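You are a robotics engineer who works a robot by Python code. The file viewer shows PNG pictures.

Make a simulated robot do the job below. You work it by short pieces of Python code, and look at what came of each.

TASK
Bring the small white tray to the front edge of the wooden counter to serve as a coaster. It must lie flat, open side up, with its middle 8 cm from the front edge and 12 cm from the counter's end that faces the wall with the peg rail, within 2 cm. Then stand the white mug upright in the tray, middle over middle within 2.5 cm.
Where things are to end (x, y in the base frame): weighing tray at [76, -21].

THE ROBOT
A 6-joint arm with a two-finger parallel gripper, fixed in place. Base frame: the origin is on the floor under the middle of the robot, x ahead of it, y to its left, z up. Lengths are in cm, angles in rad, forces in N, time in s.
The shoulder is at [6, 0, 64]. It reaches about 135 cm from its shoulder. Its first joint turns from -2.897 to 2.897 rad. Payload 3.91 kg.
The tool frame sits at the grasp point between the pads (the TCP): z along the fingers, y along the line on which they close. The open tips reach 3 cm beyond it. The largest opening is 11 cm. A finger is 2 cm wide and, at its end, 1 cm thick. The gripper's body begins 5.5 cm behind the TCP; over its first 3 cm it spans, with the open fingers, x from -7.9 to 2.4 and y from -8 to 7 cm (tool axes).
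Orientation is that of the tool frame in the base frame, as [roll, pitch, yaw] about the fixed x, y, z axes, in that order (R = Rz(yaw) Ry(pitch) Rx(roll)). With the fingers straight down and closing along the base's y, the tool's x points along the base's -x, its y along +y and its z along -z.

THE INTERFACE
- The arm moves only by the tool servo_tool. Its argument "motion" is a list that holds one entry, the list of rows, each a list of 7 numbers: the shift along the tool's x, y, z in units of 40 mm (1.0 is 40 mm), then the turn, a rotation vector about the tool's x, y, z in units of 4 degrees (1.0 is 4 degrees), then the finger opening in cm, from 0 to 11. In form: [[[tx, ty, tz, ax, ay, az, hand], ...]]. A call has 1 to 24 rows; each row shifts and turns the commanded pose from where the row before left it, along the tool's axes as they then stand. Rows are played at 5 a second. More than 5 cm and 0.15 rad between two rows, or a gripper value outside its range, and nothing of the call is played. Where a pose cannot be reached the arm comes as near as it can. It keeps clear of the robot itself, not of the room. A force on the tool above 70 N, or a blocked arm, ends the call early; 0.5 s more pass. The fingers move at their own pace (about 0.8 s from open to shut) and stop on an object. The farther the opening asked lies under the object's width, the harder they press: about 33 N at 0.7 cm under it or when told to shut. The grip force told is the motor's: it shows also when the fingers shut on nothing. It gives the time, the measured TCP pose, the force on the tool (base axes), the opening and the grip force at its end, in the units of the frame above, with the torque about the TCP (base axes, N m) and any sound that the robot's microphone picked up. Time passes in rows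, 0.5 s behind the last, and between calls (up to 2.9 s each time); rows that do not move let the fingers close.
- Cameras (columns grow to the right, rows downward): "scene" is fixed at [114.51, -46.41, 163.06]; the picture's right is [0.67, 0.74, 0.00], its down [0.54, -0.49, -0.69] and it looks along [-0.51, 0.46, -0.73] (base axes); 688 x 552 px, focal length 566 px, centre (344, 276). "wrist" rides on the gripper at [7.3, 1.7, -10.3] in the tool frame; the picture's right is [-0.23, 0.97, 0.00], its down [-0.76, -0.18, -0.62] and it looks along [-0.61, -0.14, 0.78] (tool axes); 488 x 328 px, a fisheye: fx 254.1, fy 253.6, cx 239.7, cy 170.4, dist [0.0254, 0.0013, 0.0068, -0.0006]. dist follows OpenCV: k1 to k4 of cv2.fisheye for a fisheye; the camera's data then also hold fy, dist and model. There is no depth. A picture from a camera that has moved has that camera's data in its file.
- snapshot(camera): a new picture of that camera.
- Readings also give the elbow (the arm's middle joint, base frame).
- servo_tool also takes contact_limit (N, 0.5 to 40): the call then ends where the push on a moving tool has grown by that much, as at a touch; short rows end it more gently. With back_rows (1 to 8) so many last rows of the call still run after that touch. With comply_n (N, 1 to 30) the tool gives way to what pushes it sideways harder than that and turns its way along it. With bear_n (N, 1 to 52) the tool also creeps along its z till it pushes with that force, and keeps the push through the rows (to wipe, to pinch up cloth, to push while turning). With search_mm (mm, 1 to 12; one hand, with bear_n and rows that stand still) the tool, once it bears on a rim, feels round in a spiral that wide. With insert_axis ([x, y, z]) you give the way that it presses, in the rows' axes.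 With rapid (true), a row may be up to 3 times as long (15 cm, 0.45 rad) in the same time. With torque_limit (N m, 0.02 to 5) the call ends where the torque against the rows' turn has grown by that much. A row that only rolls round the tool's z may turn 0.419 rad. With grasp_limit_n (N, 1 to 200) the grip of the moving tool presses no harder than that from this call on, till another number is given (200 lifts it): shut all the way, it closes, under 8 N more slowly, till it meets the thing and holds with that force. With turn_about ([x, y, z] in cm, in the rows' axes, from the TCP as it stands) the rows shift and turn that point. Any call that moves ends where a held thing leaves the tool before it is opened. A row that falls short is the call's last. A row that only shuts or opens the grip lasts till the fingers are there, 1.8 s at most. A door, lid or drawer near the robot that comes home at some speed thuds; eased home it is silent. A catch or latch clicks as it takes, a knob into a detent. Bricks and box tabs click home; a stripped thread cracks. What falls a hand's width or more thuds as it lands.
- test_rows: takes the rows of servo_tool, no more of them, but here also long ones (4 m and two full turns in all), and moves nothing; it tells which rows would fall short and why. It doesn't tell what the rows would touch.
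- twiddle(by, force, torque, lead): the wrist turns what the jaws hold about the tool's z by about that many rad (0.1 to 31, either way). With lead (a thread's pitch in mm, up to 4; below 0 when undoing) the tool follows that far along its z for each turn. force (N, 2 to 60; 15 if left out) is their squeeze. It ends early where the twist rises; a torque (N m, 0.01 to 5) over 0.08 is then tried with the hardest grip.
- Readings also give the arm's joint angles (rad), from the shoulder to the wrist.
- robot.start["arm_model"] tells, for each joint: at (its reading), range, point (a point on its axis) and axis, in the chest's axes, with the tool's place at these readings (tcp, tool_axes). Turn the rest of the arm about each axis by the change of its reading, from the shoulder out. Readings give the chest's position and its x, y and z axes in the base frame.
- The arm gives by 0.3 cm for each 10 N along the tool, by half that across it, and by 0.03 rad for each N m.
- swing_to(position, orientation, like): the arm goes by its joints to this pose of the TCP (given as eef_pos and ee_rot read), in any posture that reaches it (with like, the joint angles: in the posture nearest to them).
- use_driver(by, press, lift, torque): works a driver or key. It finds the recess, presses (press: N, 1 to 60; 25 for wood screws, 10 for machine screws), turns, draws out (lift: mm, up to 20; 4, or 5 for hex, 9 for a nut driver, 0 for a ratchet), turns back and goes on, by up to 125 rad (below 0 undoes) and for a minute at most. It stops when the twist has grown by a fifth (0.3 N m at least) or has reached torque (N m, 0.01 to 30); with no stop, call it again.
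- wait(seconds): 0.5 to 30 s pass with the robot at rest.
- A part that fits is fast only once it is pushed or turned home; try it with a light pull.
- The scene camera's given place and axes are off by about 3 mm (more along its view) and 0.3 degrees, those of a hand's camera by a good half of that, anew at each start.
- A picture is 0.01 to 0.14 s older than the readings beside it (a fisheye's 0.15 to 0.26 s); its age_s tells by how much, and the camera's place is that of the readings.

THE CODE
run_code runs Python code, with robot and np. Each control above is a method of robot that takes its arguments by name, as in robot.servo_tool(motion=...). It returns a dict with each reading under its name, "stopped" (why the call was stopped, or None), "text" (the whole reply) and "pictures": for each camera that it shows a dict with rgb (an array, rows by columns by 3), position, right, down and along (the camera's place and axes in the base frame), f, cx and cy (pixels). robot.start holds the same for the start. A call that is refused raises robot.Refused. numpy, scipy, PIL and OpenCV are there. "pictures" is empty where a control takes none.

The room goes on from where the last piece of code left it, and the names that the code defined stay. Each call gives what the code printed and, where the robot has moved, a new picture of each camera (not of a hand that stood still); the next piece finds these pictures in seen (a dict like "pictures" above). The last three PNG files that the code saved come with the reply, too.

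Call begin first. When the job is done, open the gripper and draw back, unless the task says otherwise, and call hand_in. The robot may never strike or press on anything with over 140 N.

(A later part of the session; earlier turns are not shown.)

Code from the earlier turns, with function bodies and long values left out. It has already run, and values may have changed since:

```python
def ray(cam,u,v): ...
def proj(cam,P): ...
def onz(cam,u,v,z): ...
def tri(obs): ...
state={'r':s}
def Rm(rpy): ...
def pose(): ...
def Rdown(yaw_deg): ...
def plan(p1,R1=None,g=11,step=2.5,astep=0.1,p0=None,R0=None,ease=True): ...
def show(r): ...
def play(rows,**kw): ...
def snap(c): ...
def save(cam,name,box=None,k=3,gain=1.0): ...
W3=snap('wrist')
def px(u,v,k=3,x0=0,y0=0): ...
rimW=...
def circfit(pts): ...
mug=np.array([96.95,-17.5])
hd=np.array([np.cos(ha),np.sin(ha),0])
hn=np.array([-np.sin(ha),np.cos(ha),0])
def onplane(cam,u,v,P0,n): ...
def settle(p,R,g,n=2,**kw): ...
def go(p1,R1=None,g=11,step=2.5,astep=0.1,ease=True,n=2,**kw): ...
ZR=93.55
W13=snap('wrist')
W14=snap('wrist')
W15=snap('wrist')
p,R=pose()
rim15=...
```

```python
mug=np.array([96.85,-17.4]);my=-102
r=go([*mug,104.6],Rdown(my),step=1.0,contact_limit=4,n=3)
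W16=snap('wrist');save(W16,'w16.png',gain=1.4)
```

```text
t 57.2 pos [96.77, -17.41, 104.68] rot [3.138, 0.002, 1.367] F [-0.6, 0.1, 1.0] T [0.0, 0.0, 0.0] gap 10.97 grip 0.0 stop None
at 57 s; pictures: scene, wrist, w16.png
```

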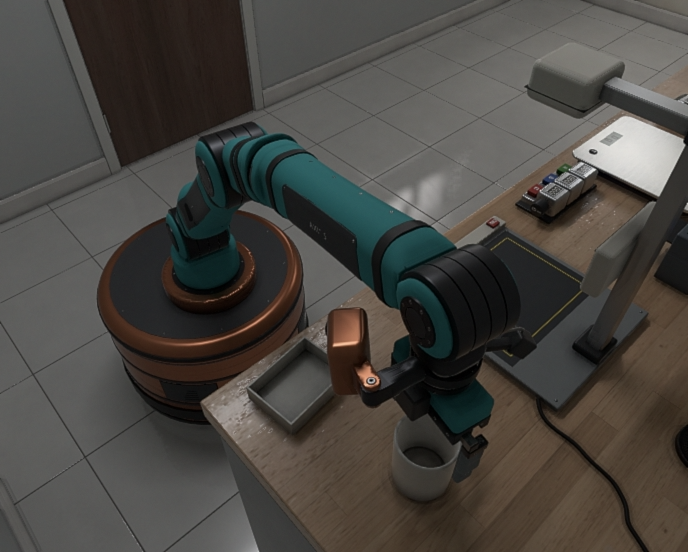

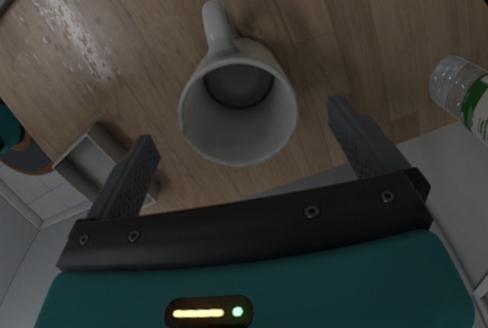

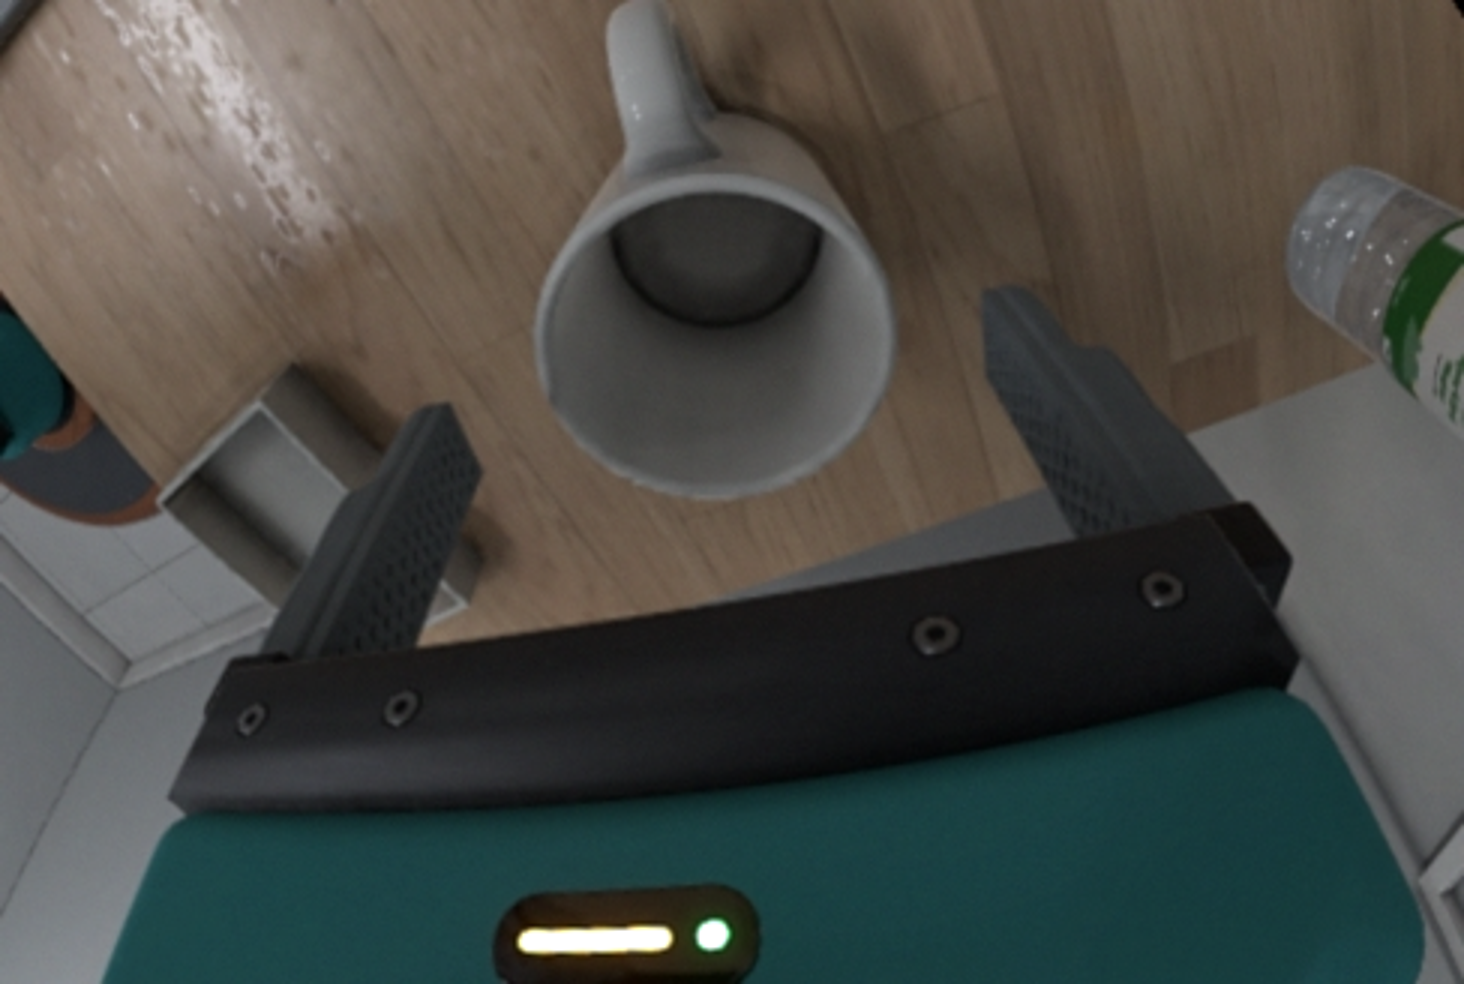

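```python
r=go([*mug,98.0],Rdown(my),step=0.5,contact_limit=4,n=3)
W17=snap('wrist');save(W17,'w17.png',gain=1.4)
```

```text
t 61.8 pos [96.79, -17.46, 97.97] rot [-3.14, 0.003, 1.358] F [-0.1, 0.0, -0.5] T [0.01, 0.03, 0.03] gap 10.97 grip 0.1 stop None
at 62 s; pictures: scene, wrist, w17.png
```

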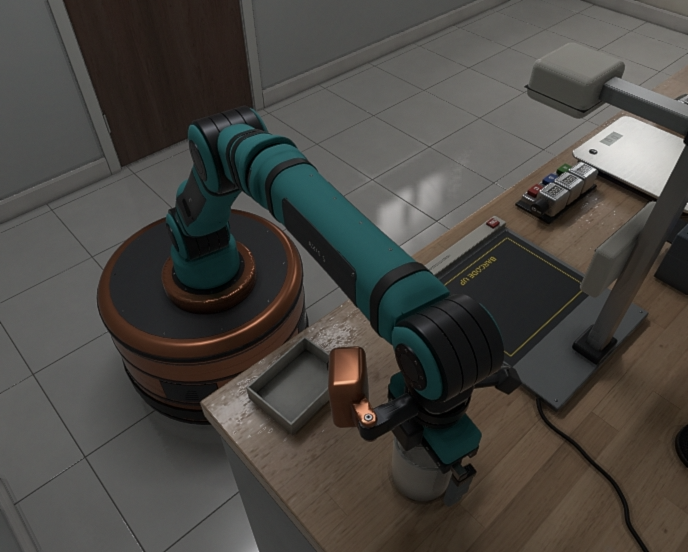

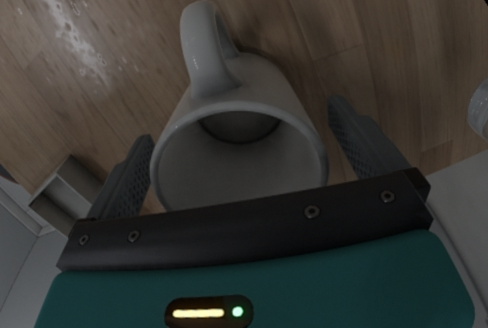

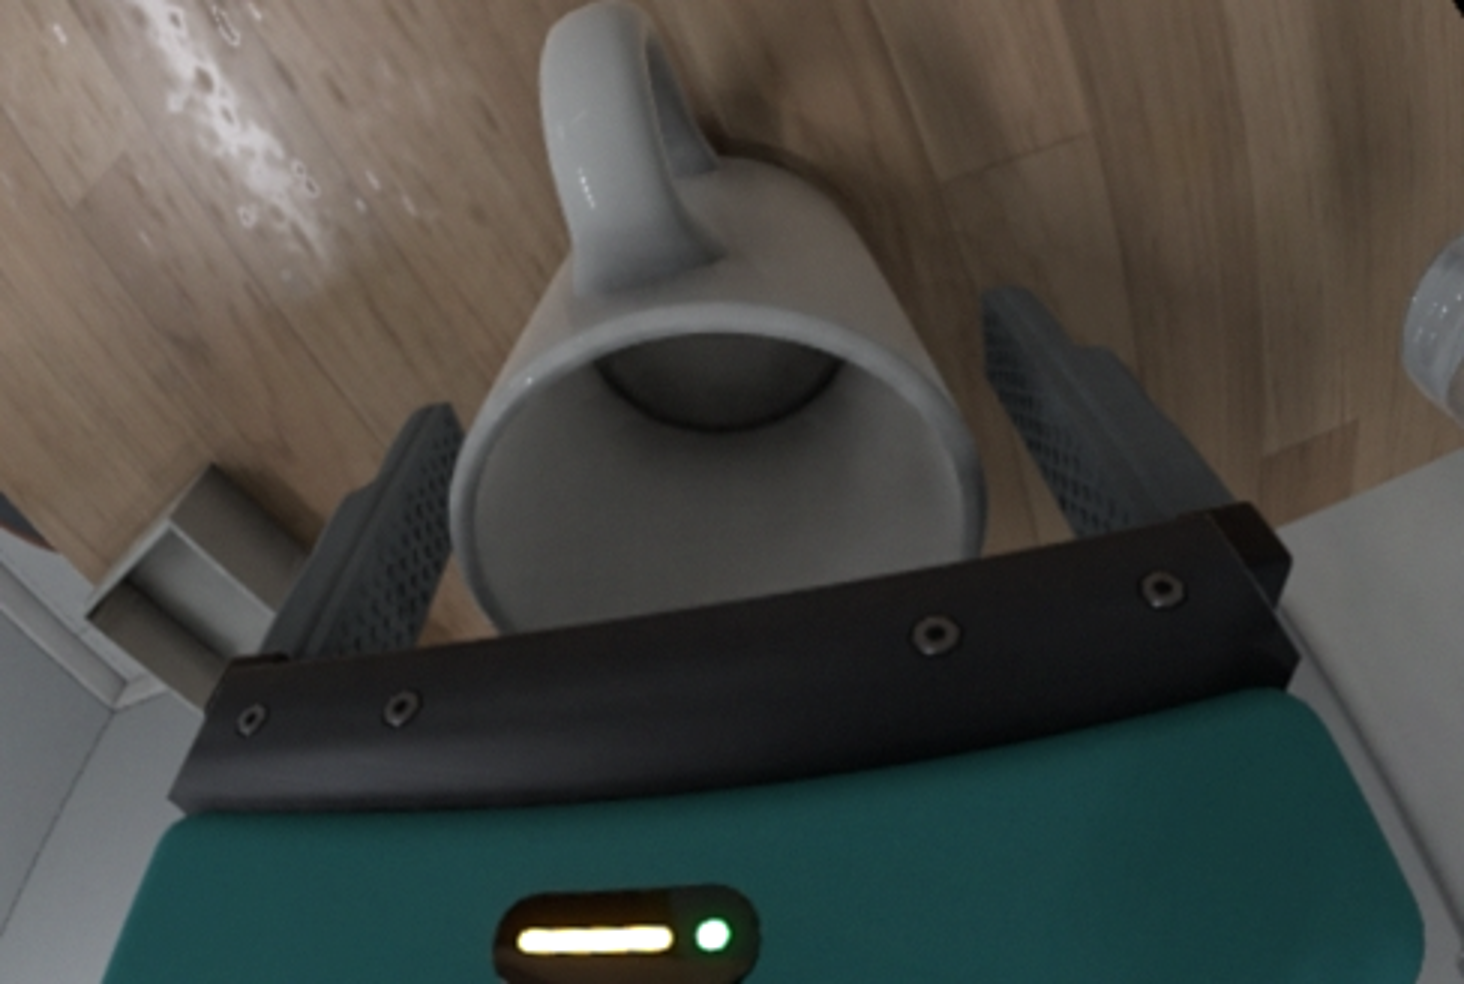

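```python
G=6.5
r=play([[0,0,0,0,0,0,G]]*4,grasp_limit_n=25)
pm,Rmug=pose()
W18=snap('wrist')
if 7.5<r['finger_gap']<8.4:
    r=go(pm+[0,0,6],Rmug,g=G,step=0.8,n=4)
W19=snap('wrist');save(W19,'w19.png',gain=1.4)
S19=snap('scene');save(S19,'s19.png',box=(230,280,550,540),k=4,gain=1.4)
```

```text
t 63.9 pos [96.85, -17.49, 98.08] rot [-3.137, 0.0, 1.359] F [-0.7, 0.0, 0.8] T [0.0, -0.05, -0.01] gap 7.78 grip 22.9 stop None
t 66.8 pos [97.0, -17.29, 104.17] rot [-3.136, 0.002, 1.359] F [0.2, 0.6, -2.6] T [-0.02, -0.02, 0.02] gap 7.78 grip 23.1 stop None
at 67 s; pictures: scene, wrist, w19.png, s19.png
```

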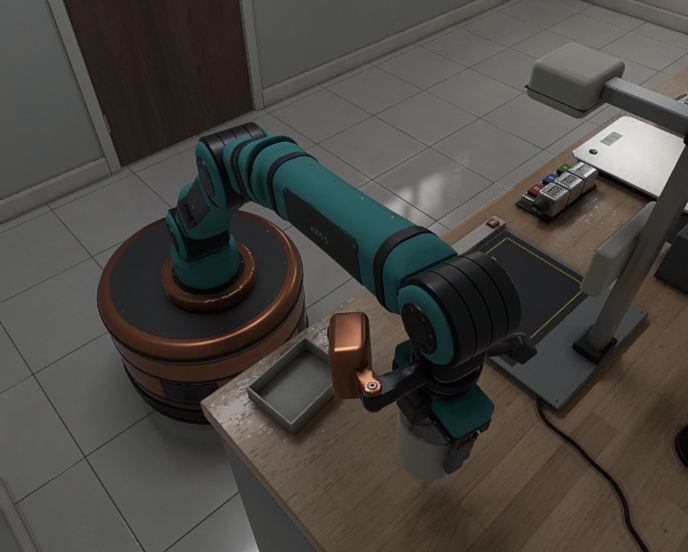

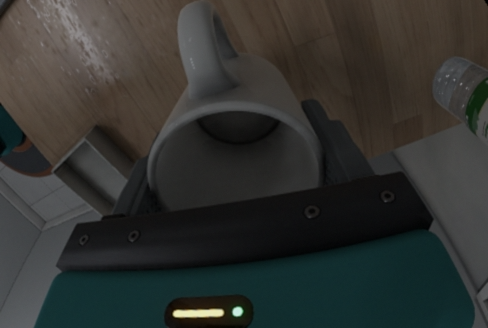

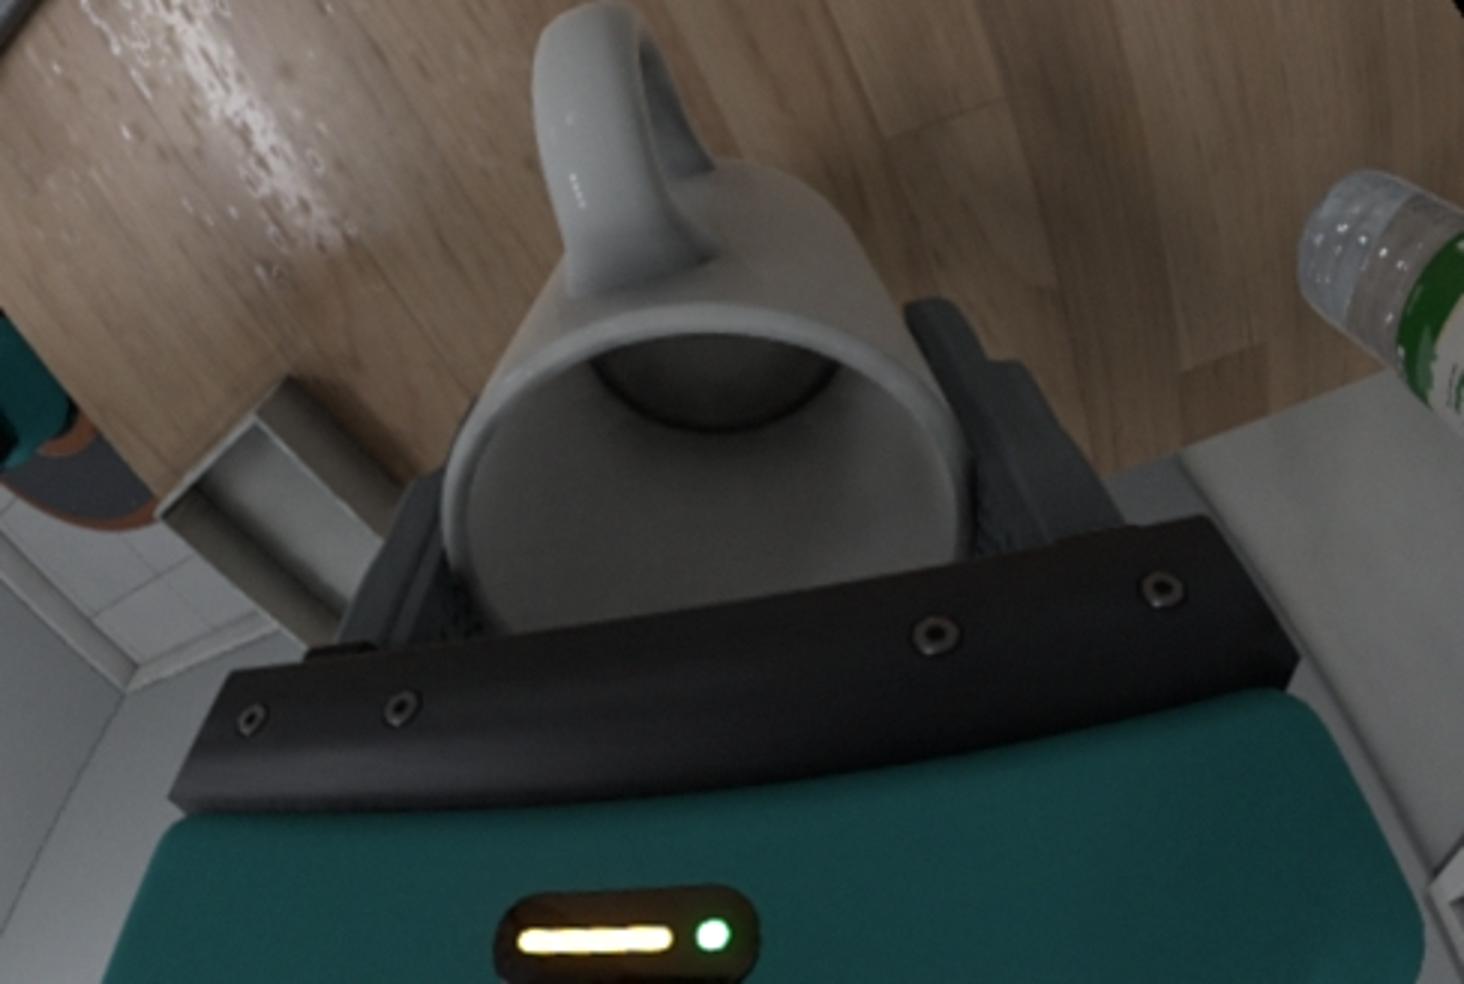

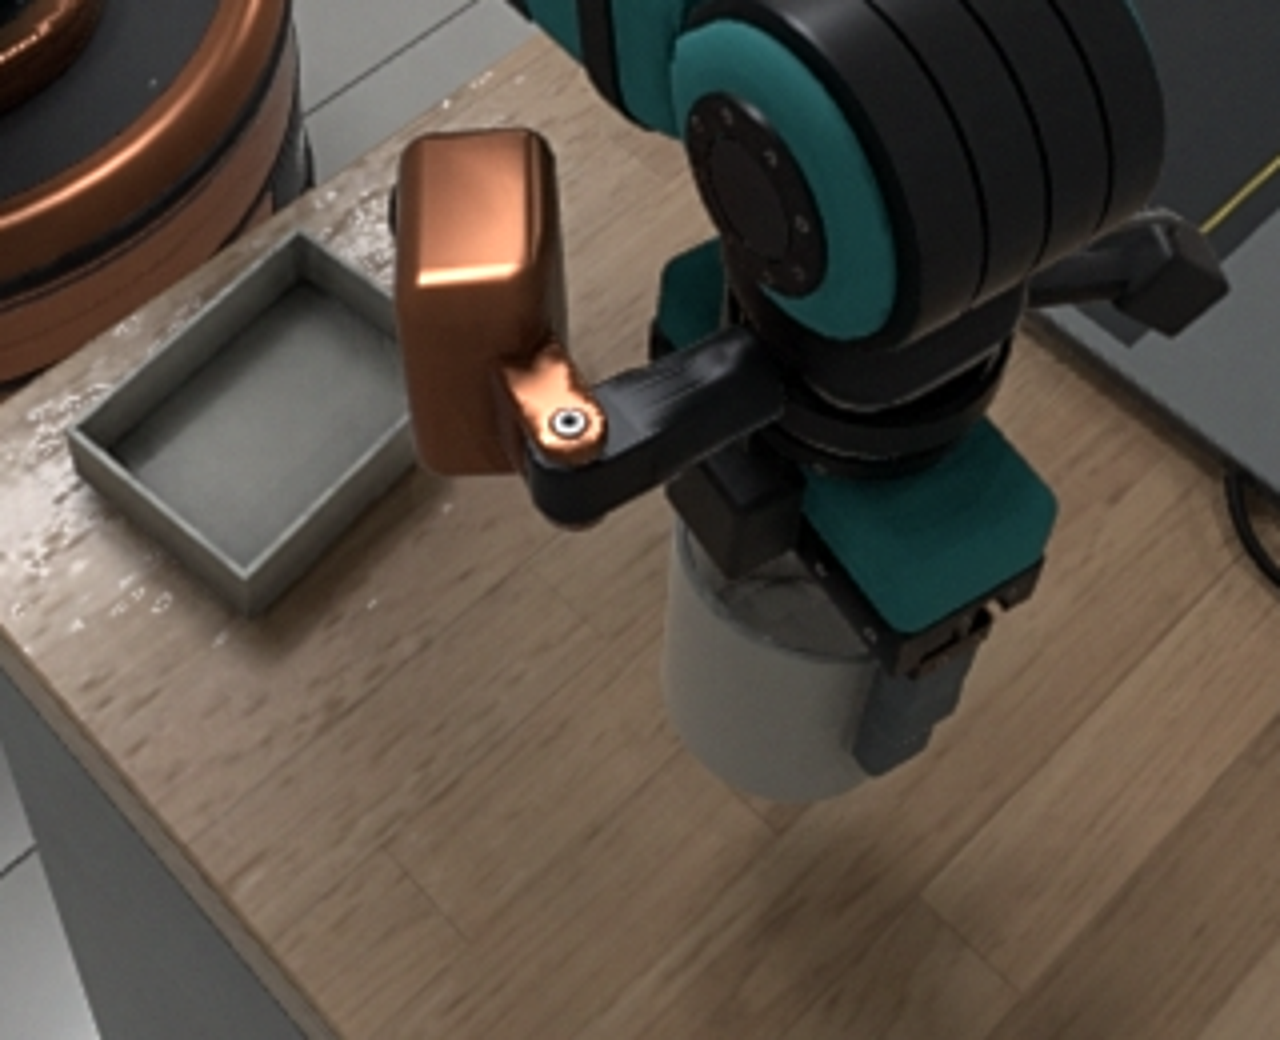

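```python
ax=np.array([np.cos(np.radians(96.2)),np.sin(np.radians(96.2))])
mt=np.array([76.3,-21.05])-1.15*ax
Rq=Rdown(-83.8)
r=go([*mt,104.1],Rq,g=G,step=1.3,astep=0.05,n=2)
r=go([*mt,102.2],Rq,g=G,step=0.6,n=4)
W20=snap('wrist');save(W20,'w20.png',gain=1.5)
S20=snap('scene');save(S20,'s20.png',box=(200,300,400,460),k=6,gain=1.5)
print(mt)
```

```text
t 71.1 pos [76.27, -22.37, 104.01] rot [-3.141, 0.001, 1.681] F [-0.1, -0.1, -2.9] T [-0.01, 0.03, -0.02] gap 7.78 grip 23.5 stop None
t 73.2 pos [76.48, -22.1, 102.21] rot [-3.141, 0.001, 1.679] F [0.5, 0.4, -2.8] T [-0.03, -0.01, 0.05] gap 7.78 grip 23.3 stop None
[ 76.42 -22.19]
at 73 s; pictures: scene, wrist, w20.png, s20.png
```

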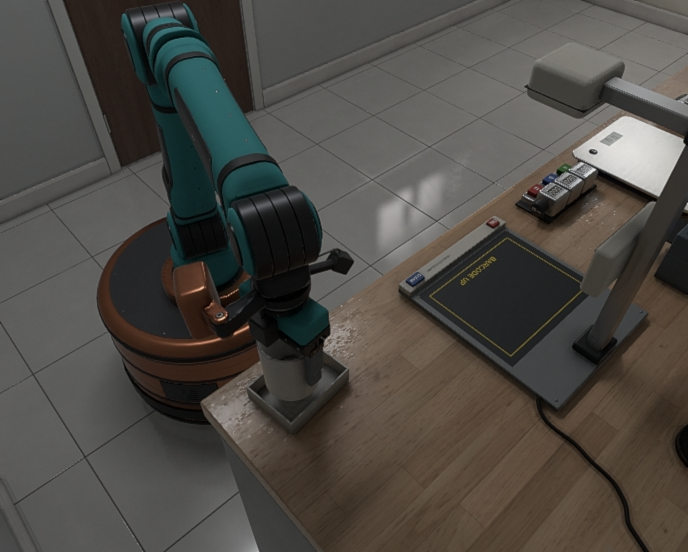

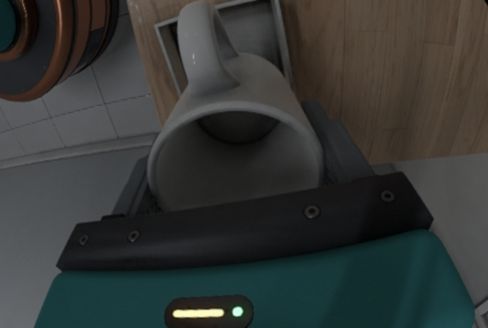

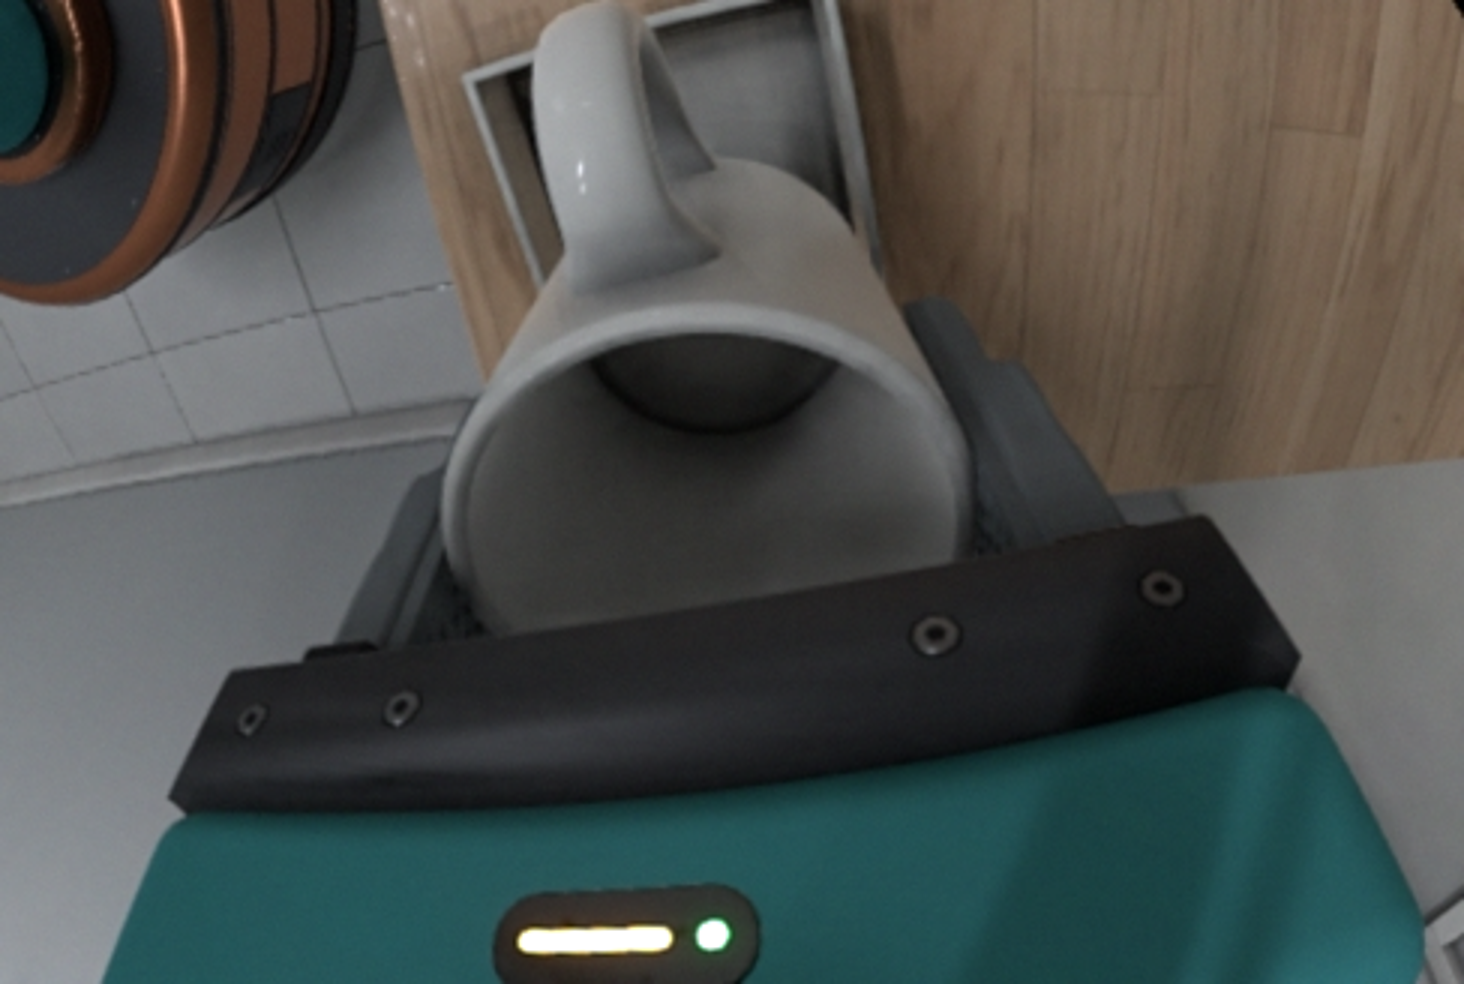

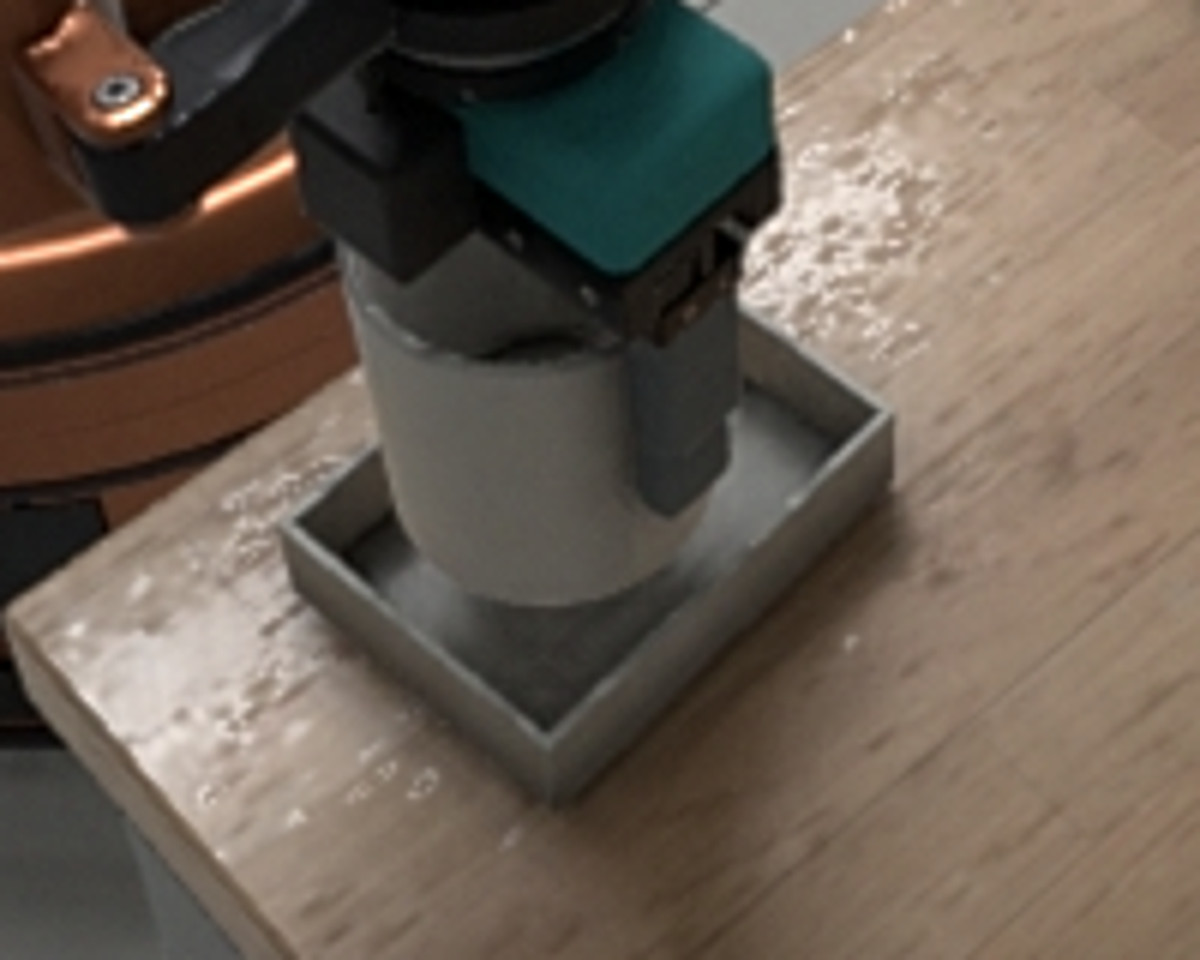

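```python
p,R=pose()
for u,v in [(470,79),(527,240),(828,10),(866,215),(700,9)]:
    print((onz(W20,*px(u,v),ZR)-p)@R)
rim=[px(u,v) for u,v in [(441,510),(465,420),(520,361),(600,318),(700,301),(800,316),(880,356),(940,412),(968,470)]]
zr=100.05-pm[2]+p[2]
c=circfit(np.array([onz(W20,u,v,zr) for u,v in rim]));print('rim',c,(np.r_[c[0],zr]-p)@R)
zb=90.7-pm[2]+p[2]
Q=np.array([onz(W20,*px(u,v),zb) for u,v in [(725,157),(770,165),(810,185),(840,213)]]);print((Q-p)@R, np.linalg.norm(Q[:,:2]-c[0],axis=1))
T=np.array([onz(S20,*px(u,v,6,200,300),ZR) for u,v in [(288,522),(548,741),(885,413)]]);print('scene tray',T,(T[0]+T[2])/2)
B=np.array([onz(S20,*px(u,v,6,200,300),zb) for u,v in [(405,525),(435,570),(480,597),(545,607),(610,595),(665,563),(700,518)]]);print('scene mug bottom',circfit(B))
```

```text
[ 6.95 -4.47  8.66]
[ 2.51 -4.46  8.66]
[6.4  4.11 8.65]
[1.15 4.15 8.66]
[7.02 1.24 8.65]
rim (array([ 76.37, -21.98]), np.float64(3.913), np.float64(0.011)) [ 0.13 -0.1  -1.97]
[[3.61 1.04 7.38]
 [3.2  2.   7.38]
 [2.54 2.81 7.38]
 [1.73 3.38 7.38]] [3.65 3.71 3.77 3.82]
scene tray [[ 72.55 -27.03  93.55]
 [ 81.22 -26.03  93.55]
 [ 79.79 -14.41  93.55]] [ 76.17 -20.72  93.55]
scene mug bottom (array([ 76.34, -21.87]), np.float64(3.739), np.float64(0.019))
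at 73 s; pictures: none, as the robot has not moved
```

```python
mt=np.array([76.43,-22.22])
r=go([*mt,100.2],Rq,g=G,step=0.25,ease=False,contact_limit=3,n=2)
if not r['stopped']:
    r=go([*mt,98.0],Rq,g=G,step=0.18,ease=False,contact_limit=4,n=2)
r=robot.wait(seconds=0.6);state['r']=r;show(r)
W21=snap('wrist');save(W21,'w21.png',gain=1.5)
S21=snap('scene');save(S21,'s21.png',box=(200,300,400,460),k=6,gain=1.5)
```

```text
t 75.6 pos [76.3, -22.19, 100.06] rot [-3.141, 0.001, 1.679] F [-0.3, -0.6, -2.9] T [0.01, -0.05, 0.02] gap 7.78 grip 23.3 stop None
t 79.0 pos [76.55, -22.29, 98.3] rot [-3.139, -0.001, 1.679] F [0.4, 0.5, -1.4] T [0.0, 0.07, -0.01] gap 7.78 grip 23.6 stop stopped in row 14: the force on the tool changed by as much as was asked; the commanded pose now lies on the row's line, as far along as the tool got
t 79.6 pos [76.55, -22.29, 98.3] rot [-3.139, 0.001, 1.679] F [1.1, 1.4, -0.6] T [0.02, 0.06, 0.03] gap 7.78 grip 23.4 stop None
at 80 s; pictures: scene, wrist, w21.png, s21.png
```

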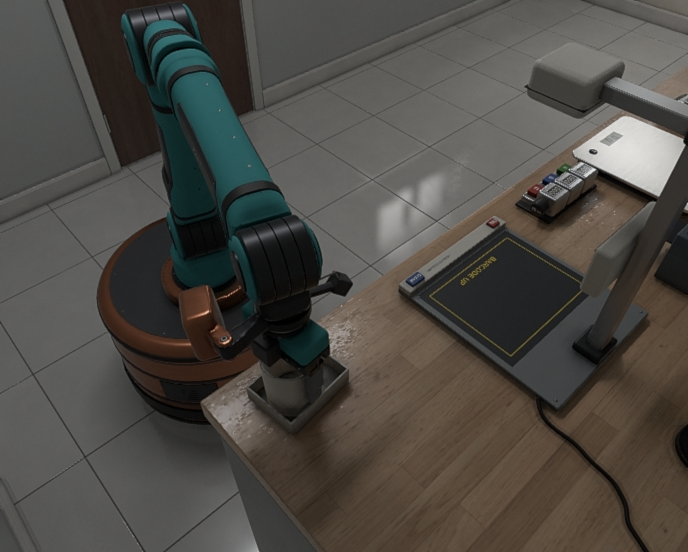

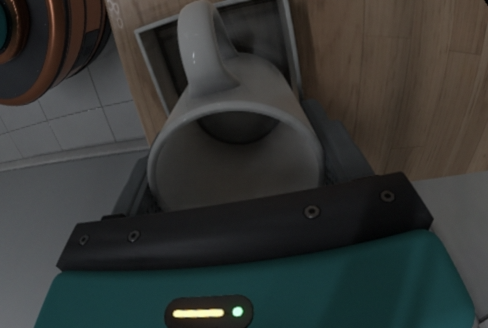

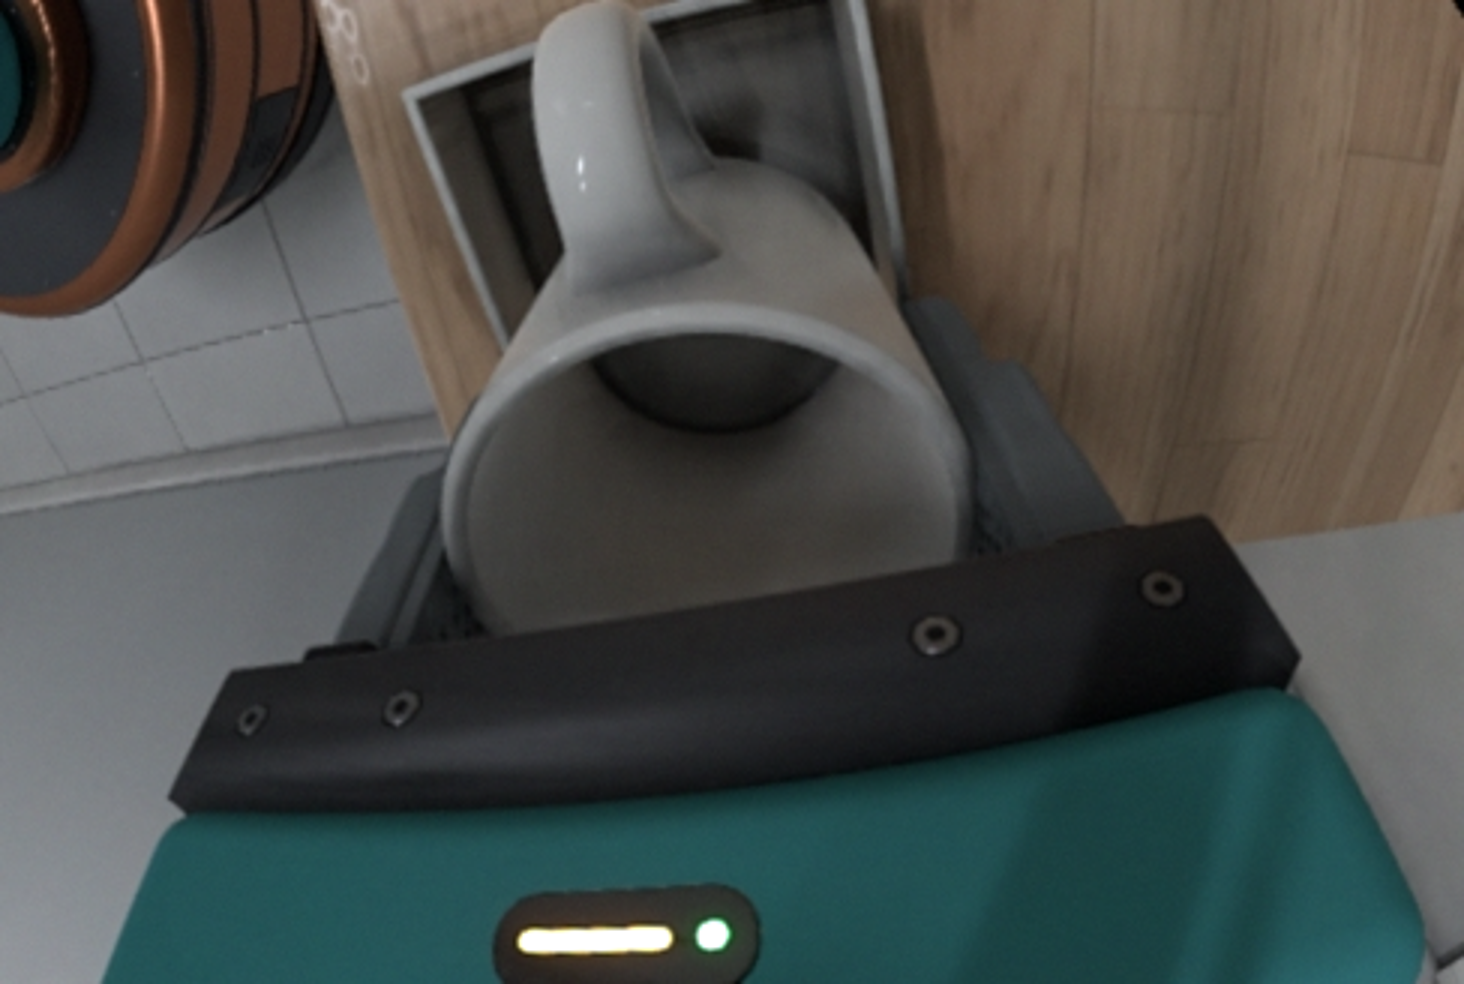

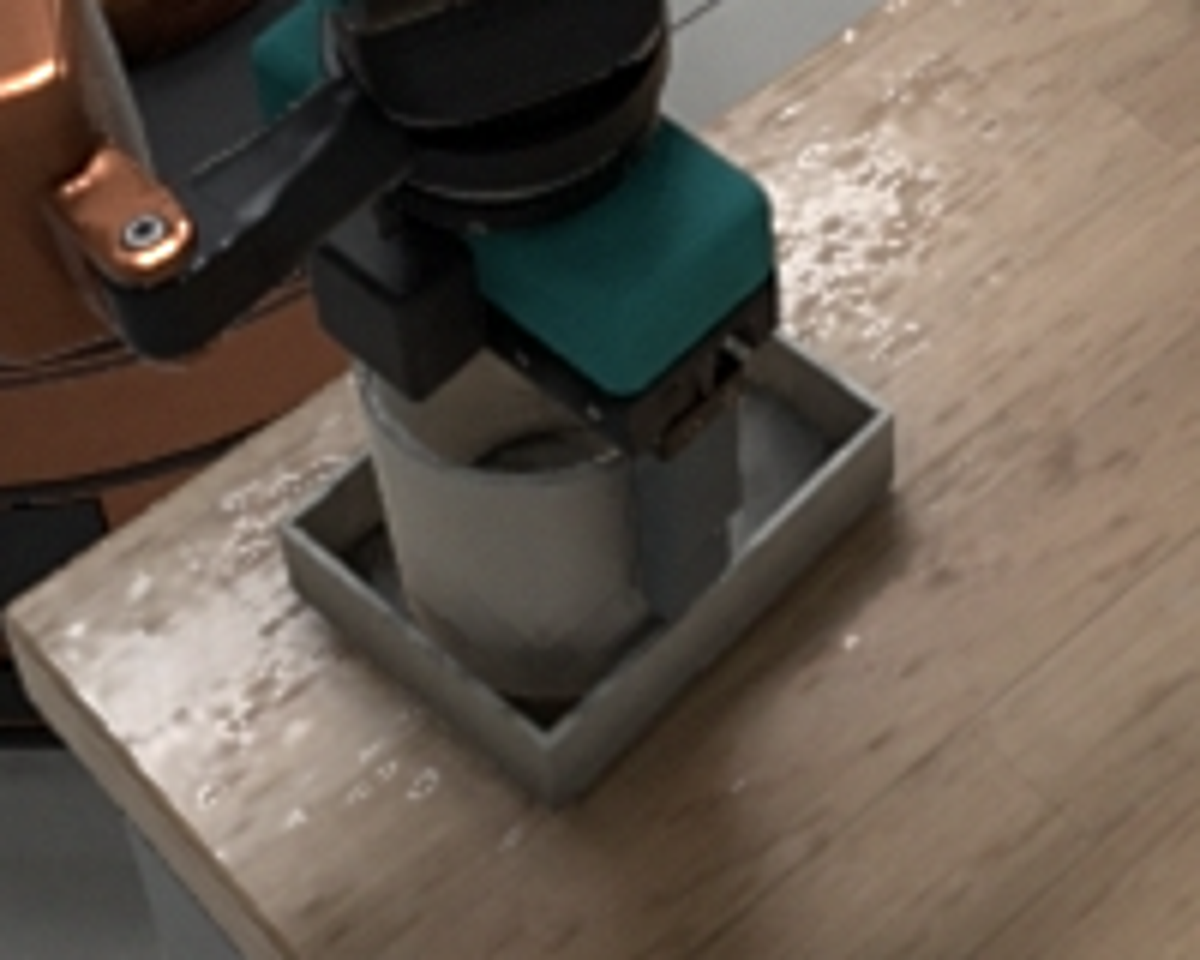

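```python
p,R=pose()
r=play([[0,0,0,0,0,0,8.6],[0,0,0,0,0,0,11],[0,0,0,0,0,0,11]])
if r['finger_gap']>10.5:
    r=go([p[0],p[1],109],R,step=1.2,n=4)
W22=snap('wrist');save(W22,'w22.png',gain=1.5)
```

```text
t 80.5 pos [76.53, -22.28, 98.3] rot [-3.139, -0.001, 1.679] F [0.1, -0.5, 0.0] T [-0.01, 0.01, -0.01] gap 10.92 grip 0.0 stop None
t 83.6 pos [76.63, -22.31, 108.97] rot [-3.139, -0.001, 1.679] F [0.0, -0.1, -0.2] T [0.02, -0.04, -0.01] gap 10.92 grip 0.0 stop None
at 84 s; pictures: scene, wrist, w22.png
```

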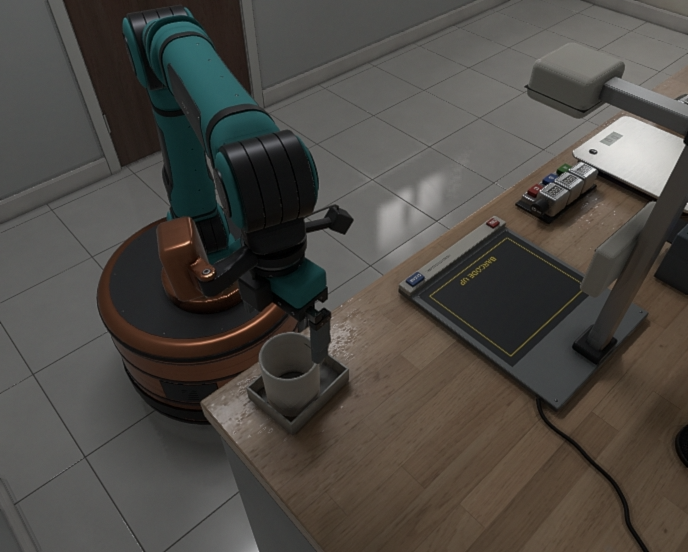

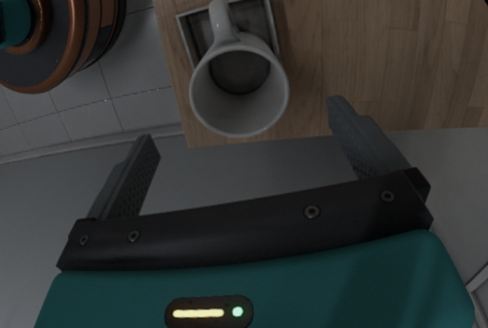

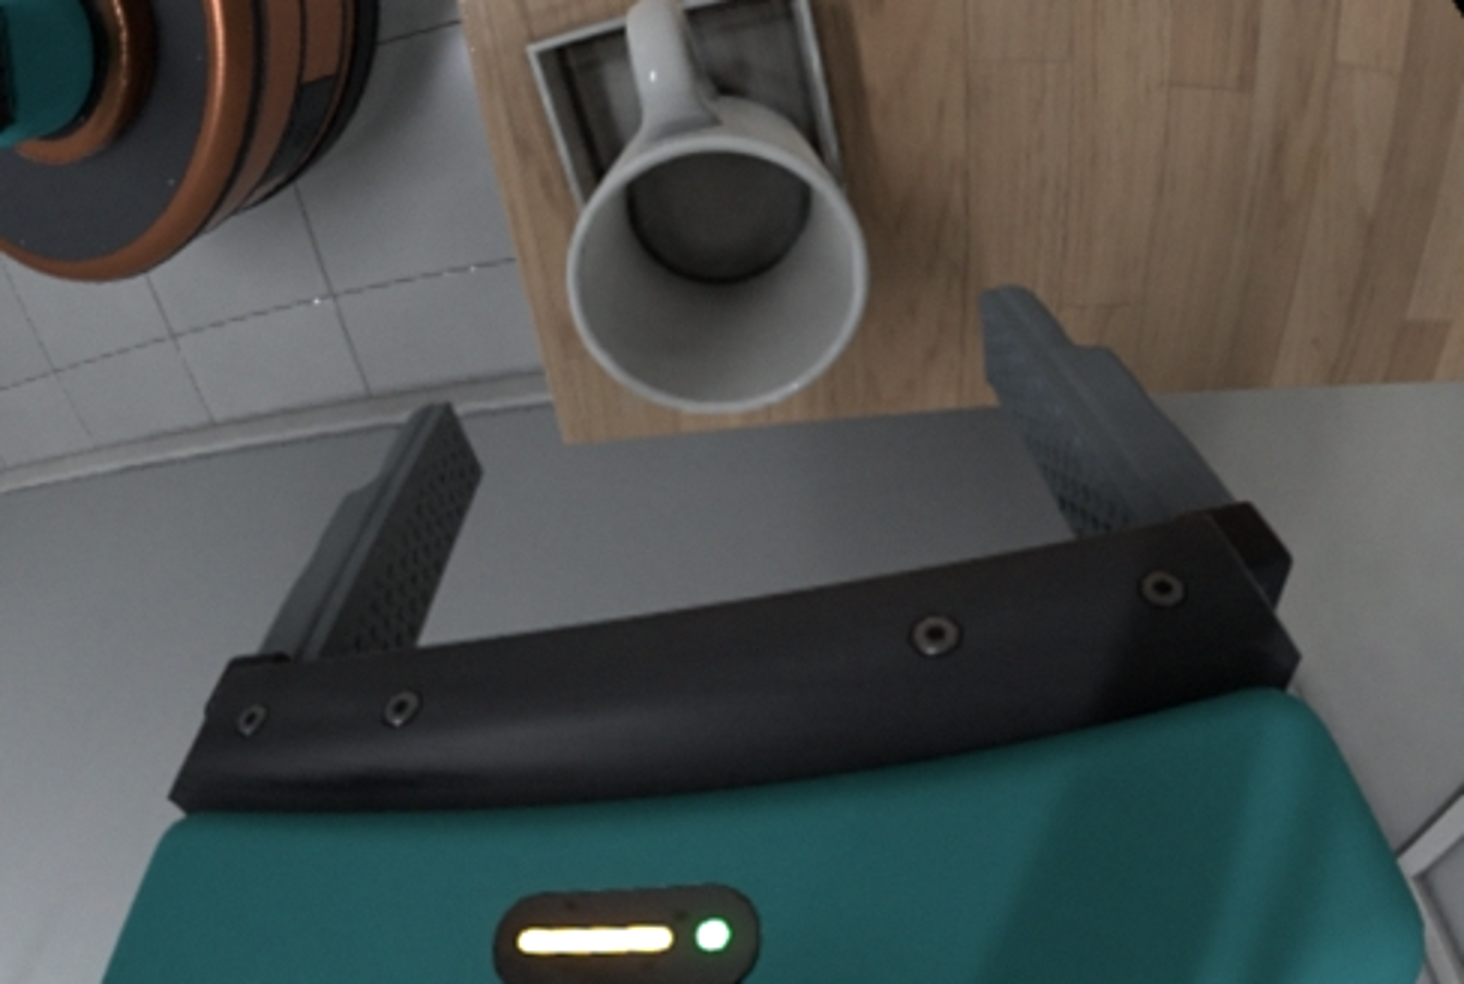

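```python
r=go([74,-21,116],Rdown(-83.8),n=0)
r=go([62,-18,116],Rdown(0),n=3)
r=robot.wait(seconds=3);state['r']=r
W23=snap('wrist');save(W23,'w23.png',box=(130,70,340,220),k=6,gain=1.4)
S23=snap('scene');save(S23,'s23.png',box=(190,300,390,460),k=6,gain=1.5)
```

```text
t 85.2 pos [74.15, -20.84, 116.03] rot [-3.139, -0.001, 1.679] F [-0.6, -0.2, 0.3] T [-0.01, 0.0, 0.0] gap 10.92 grip 0.1 stop None
t 89.3 pos [61.76, -17.88, 115.89] rot [-3.139, 0.005, -3.141] F [0.9, 0.2, -0.1] T [0.0, -0.01, 0.0] gap 10.92 grip 0.0 stop None
at 92 s; pictures: scene, wrist, w23.png, s23.png
```

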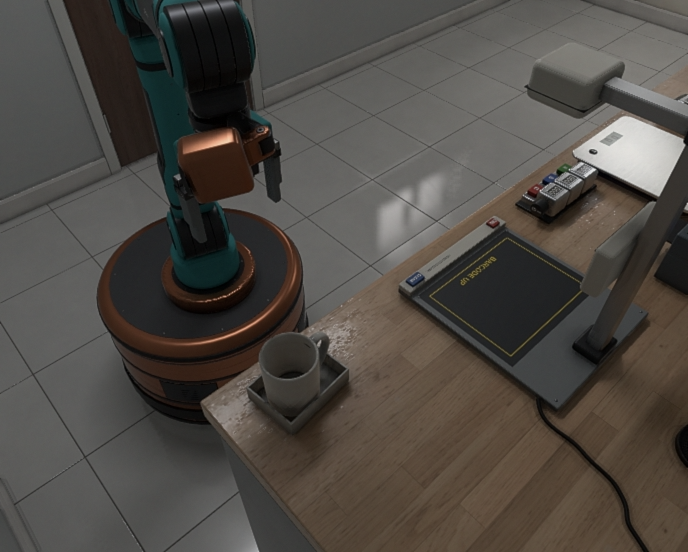

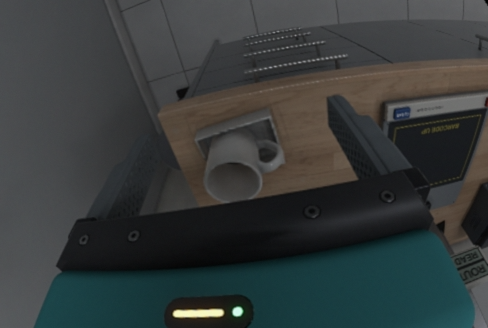

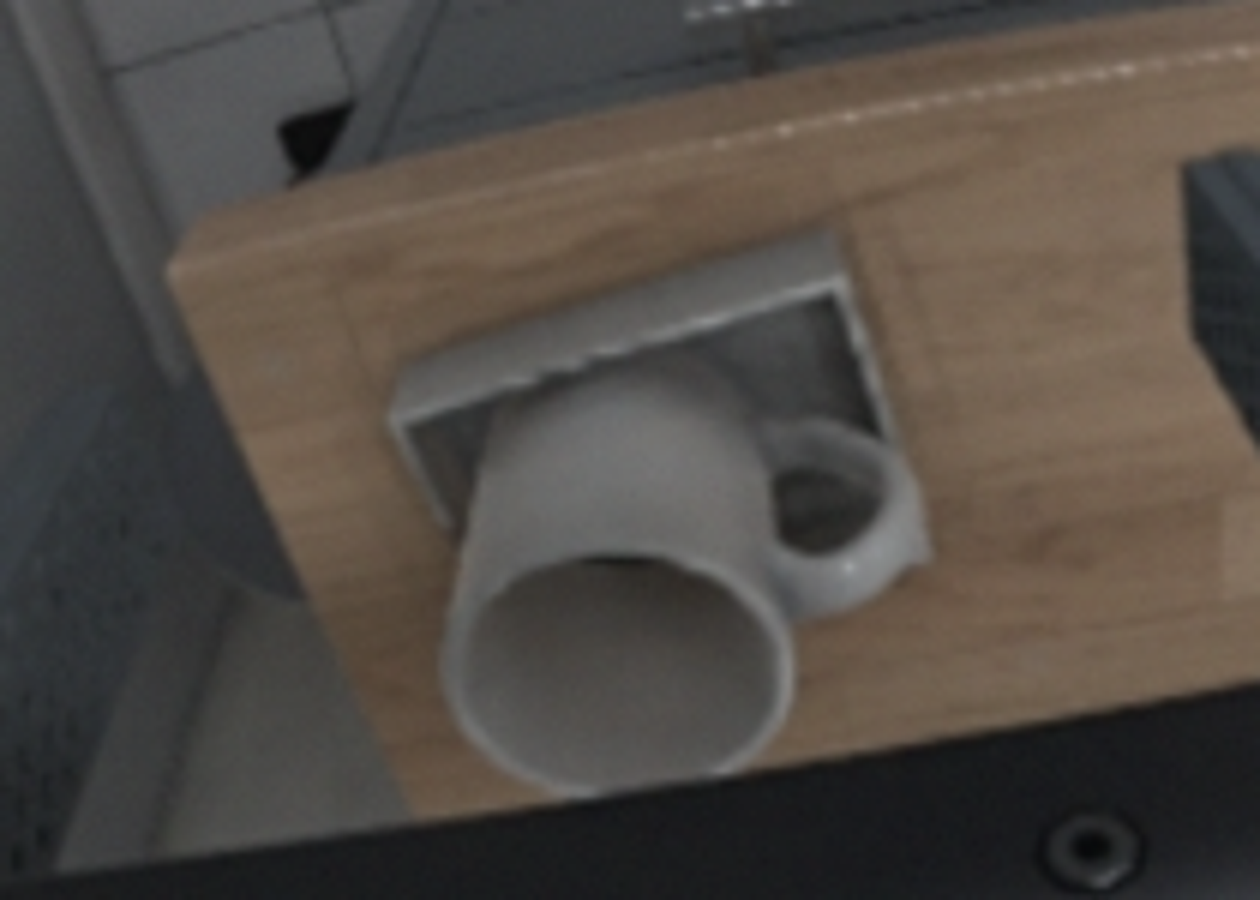

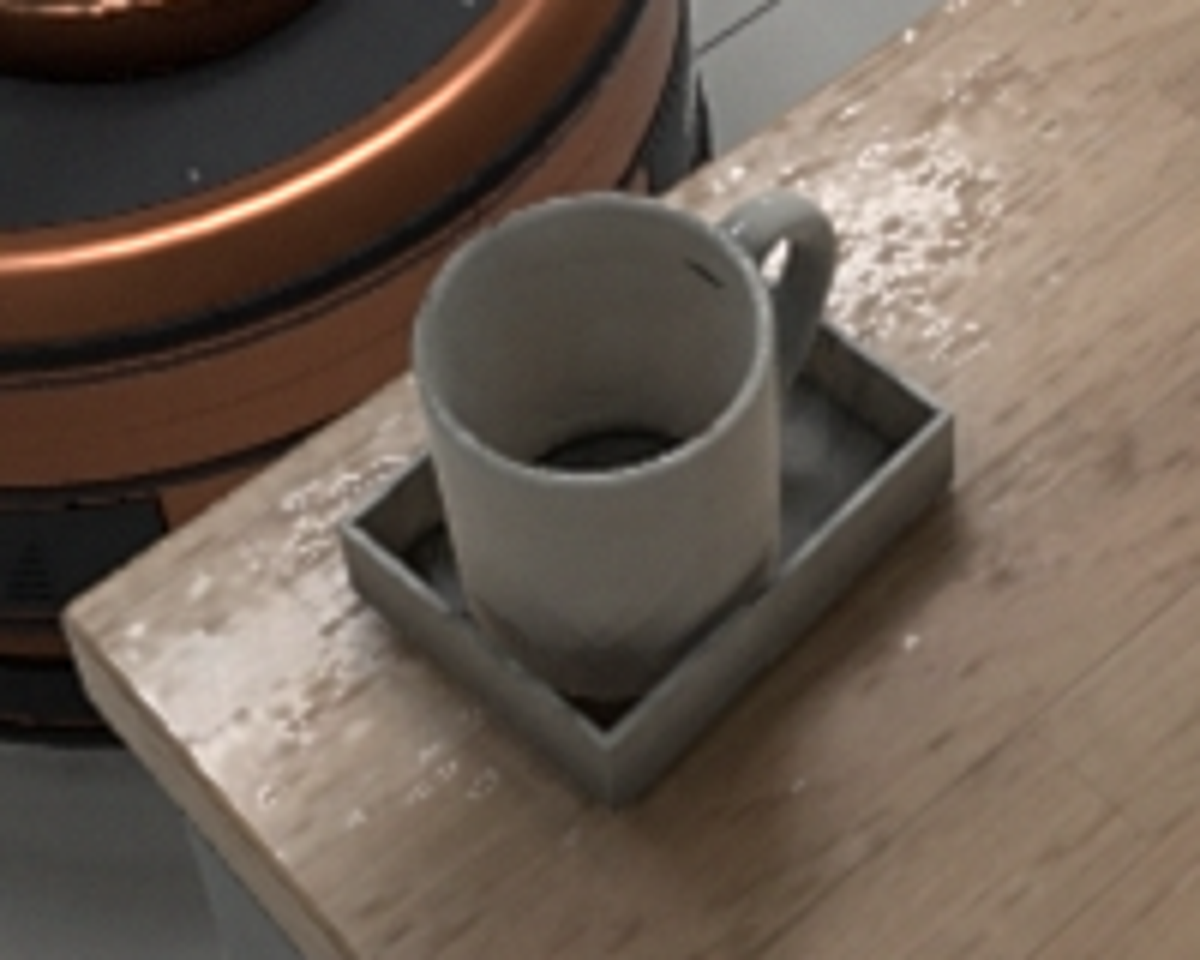

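```python
fs=lambda u,v:px(u,v,6,190,300);fw=lambda u,v:px(u,v,6,130,70)
t1,_=tri([(S23,*fs(348,522)),(W23,*fw(398,417))]);t2,_=tri([(S23,*fs(945,413)),(W23,*fw(925,556))])
cn,_=tri([(S23,*fs(66,615)),(W23,*fw(170,270))])
tm=(t1+t2)/2;print('tray',t1,t2,tm,'corner',cn,'from edges',(tm-cn)[:2])
cS=circfit(np.array([onz(S23,*fs(u,v),100.35) for u,v in [(413,350),(440,272),(510,213),(605,191),(700,215),(762,275),(776,335),(755,405),(685,465),(585,487),(490,465),(432,410)]]))
cW=circfit(np.array([onz(W23,*fw(u,v),100.35) for u,v in [(444,670),(470,595),(540,553),(620,540),(700,556),(770,605),(796,670),(775,740),(520,780),(465,735)]]))
print('mug',cS,cW,'offset',np.linalg.norm((cS[0]+cW[0])/2-tm[:2]))
```

```text
tray [ 72.56 -27.22  93.71] [ 79.91 -14.77  93.88] [ 76.24 -21.    93.79] corner [ 68.28 -32.89  90.6 ] from edges [ 7.96 11.89]
mug (array([ 76.37, -21.94]), np.float64(4.052), np.float64(0.029)) (array([ 76.76, -22.51]), np.float64(4.049), np.float64(0.027)) offset 1.272916796073765
at 92 s; pictures: none, as the robot has not moved
```

Request:
hand_in()

```text
Handed in.
```

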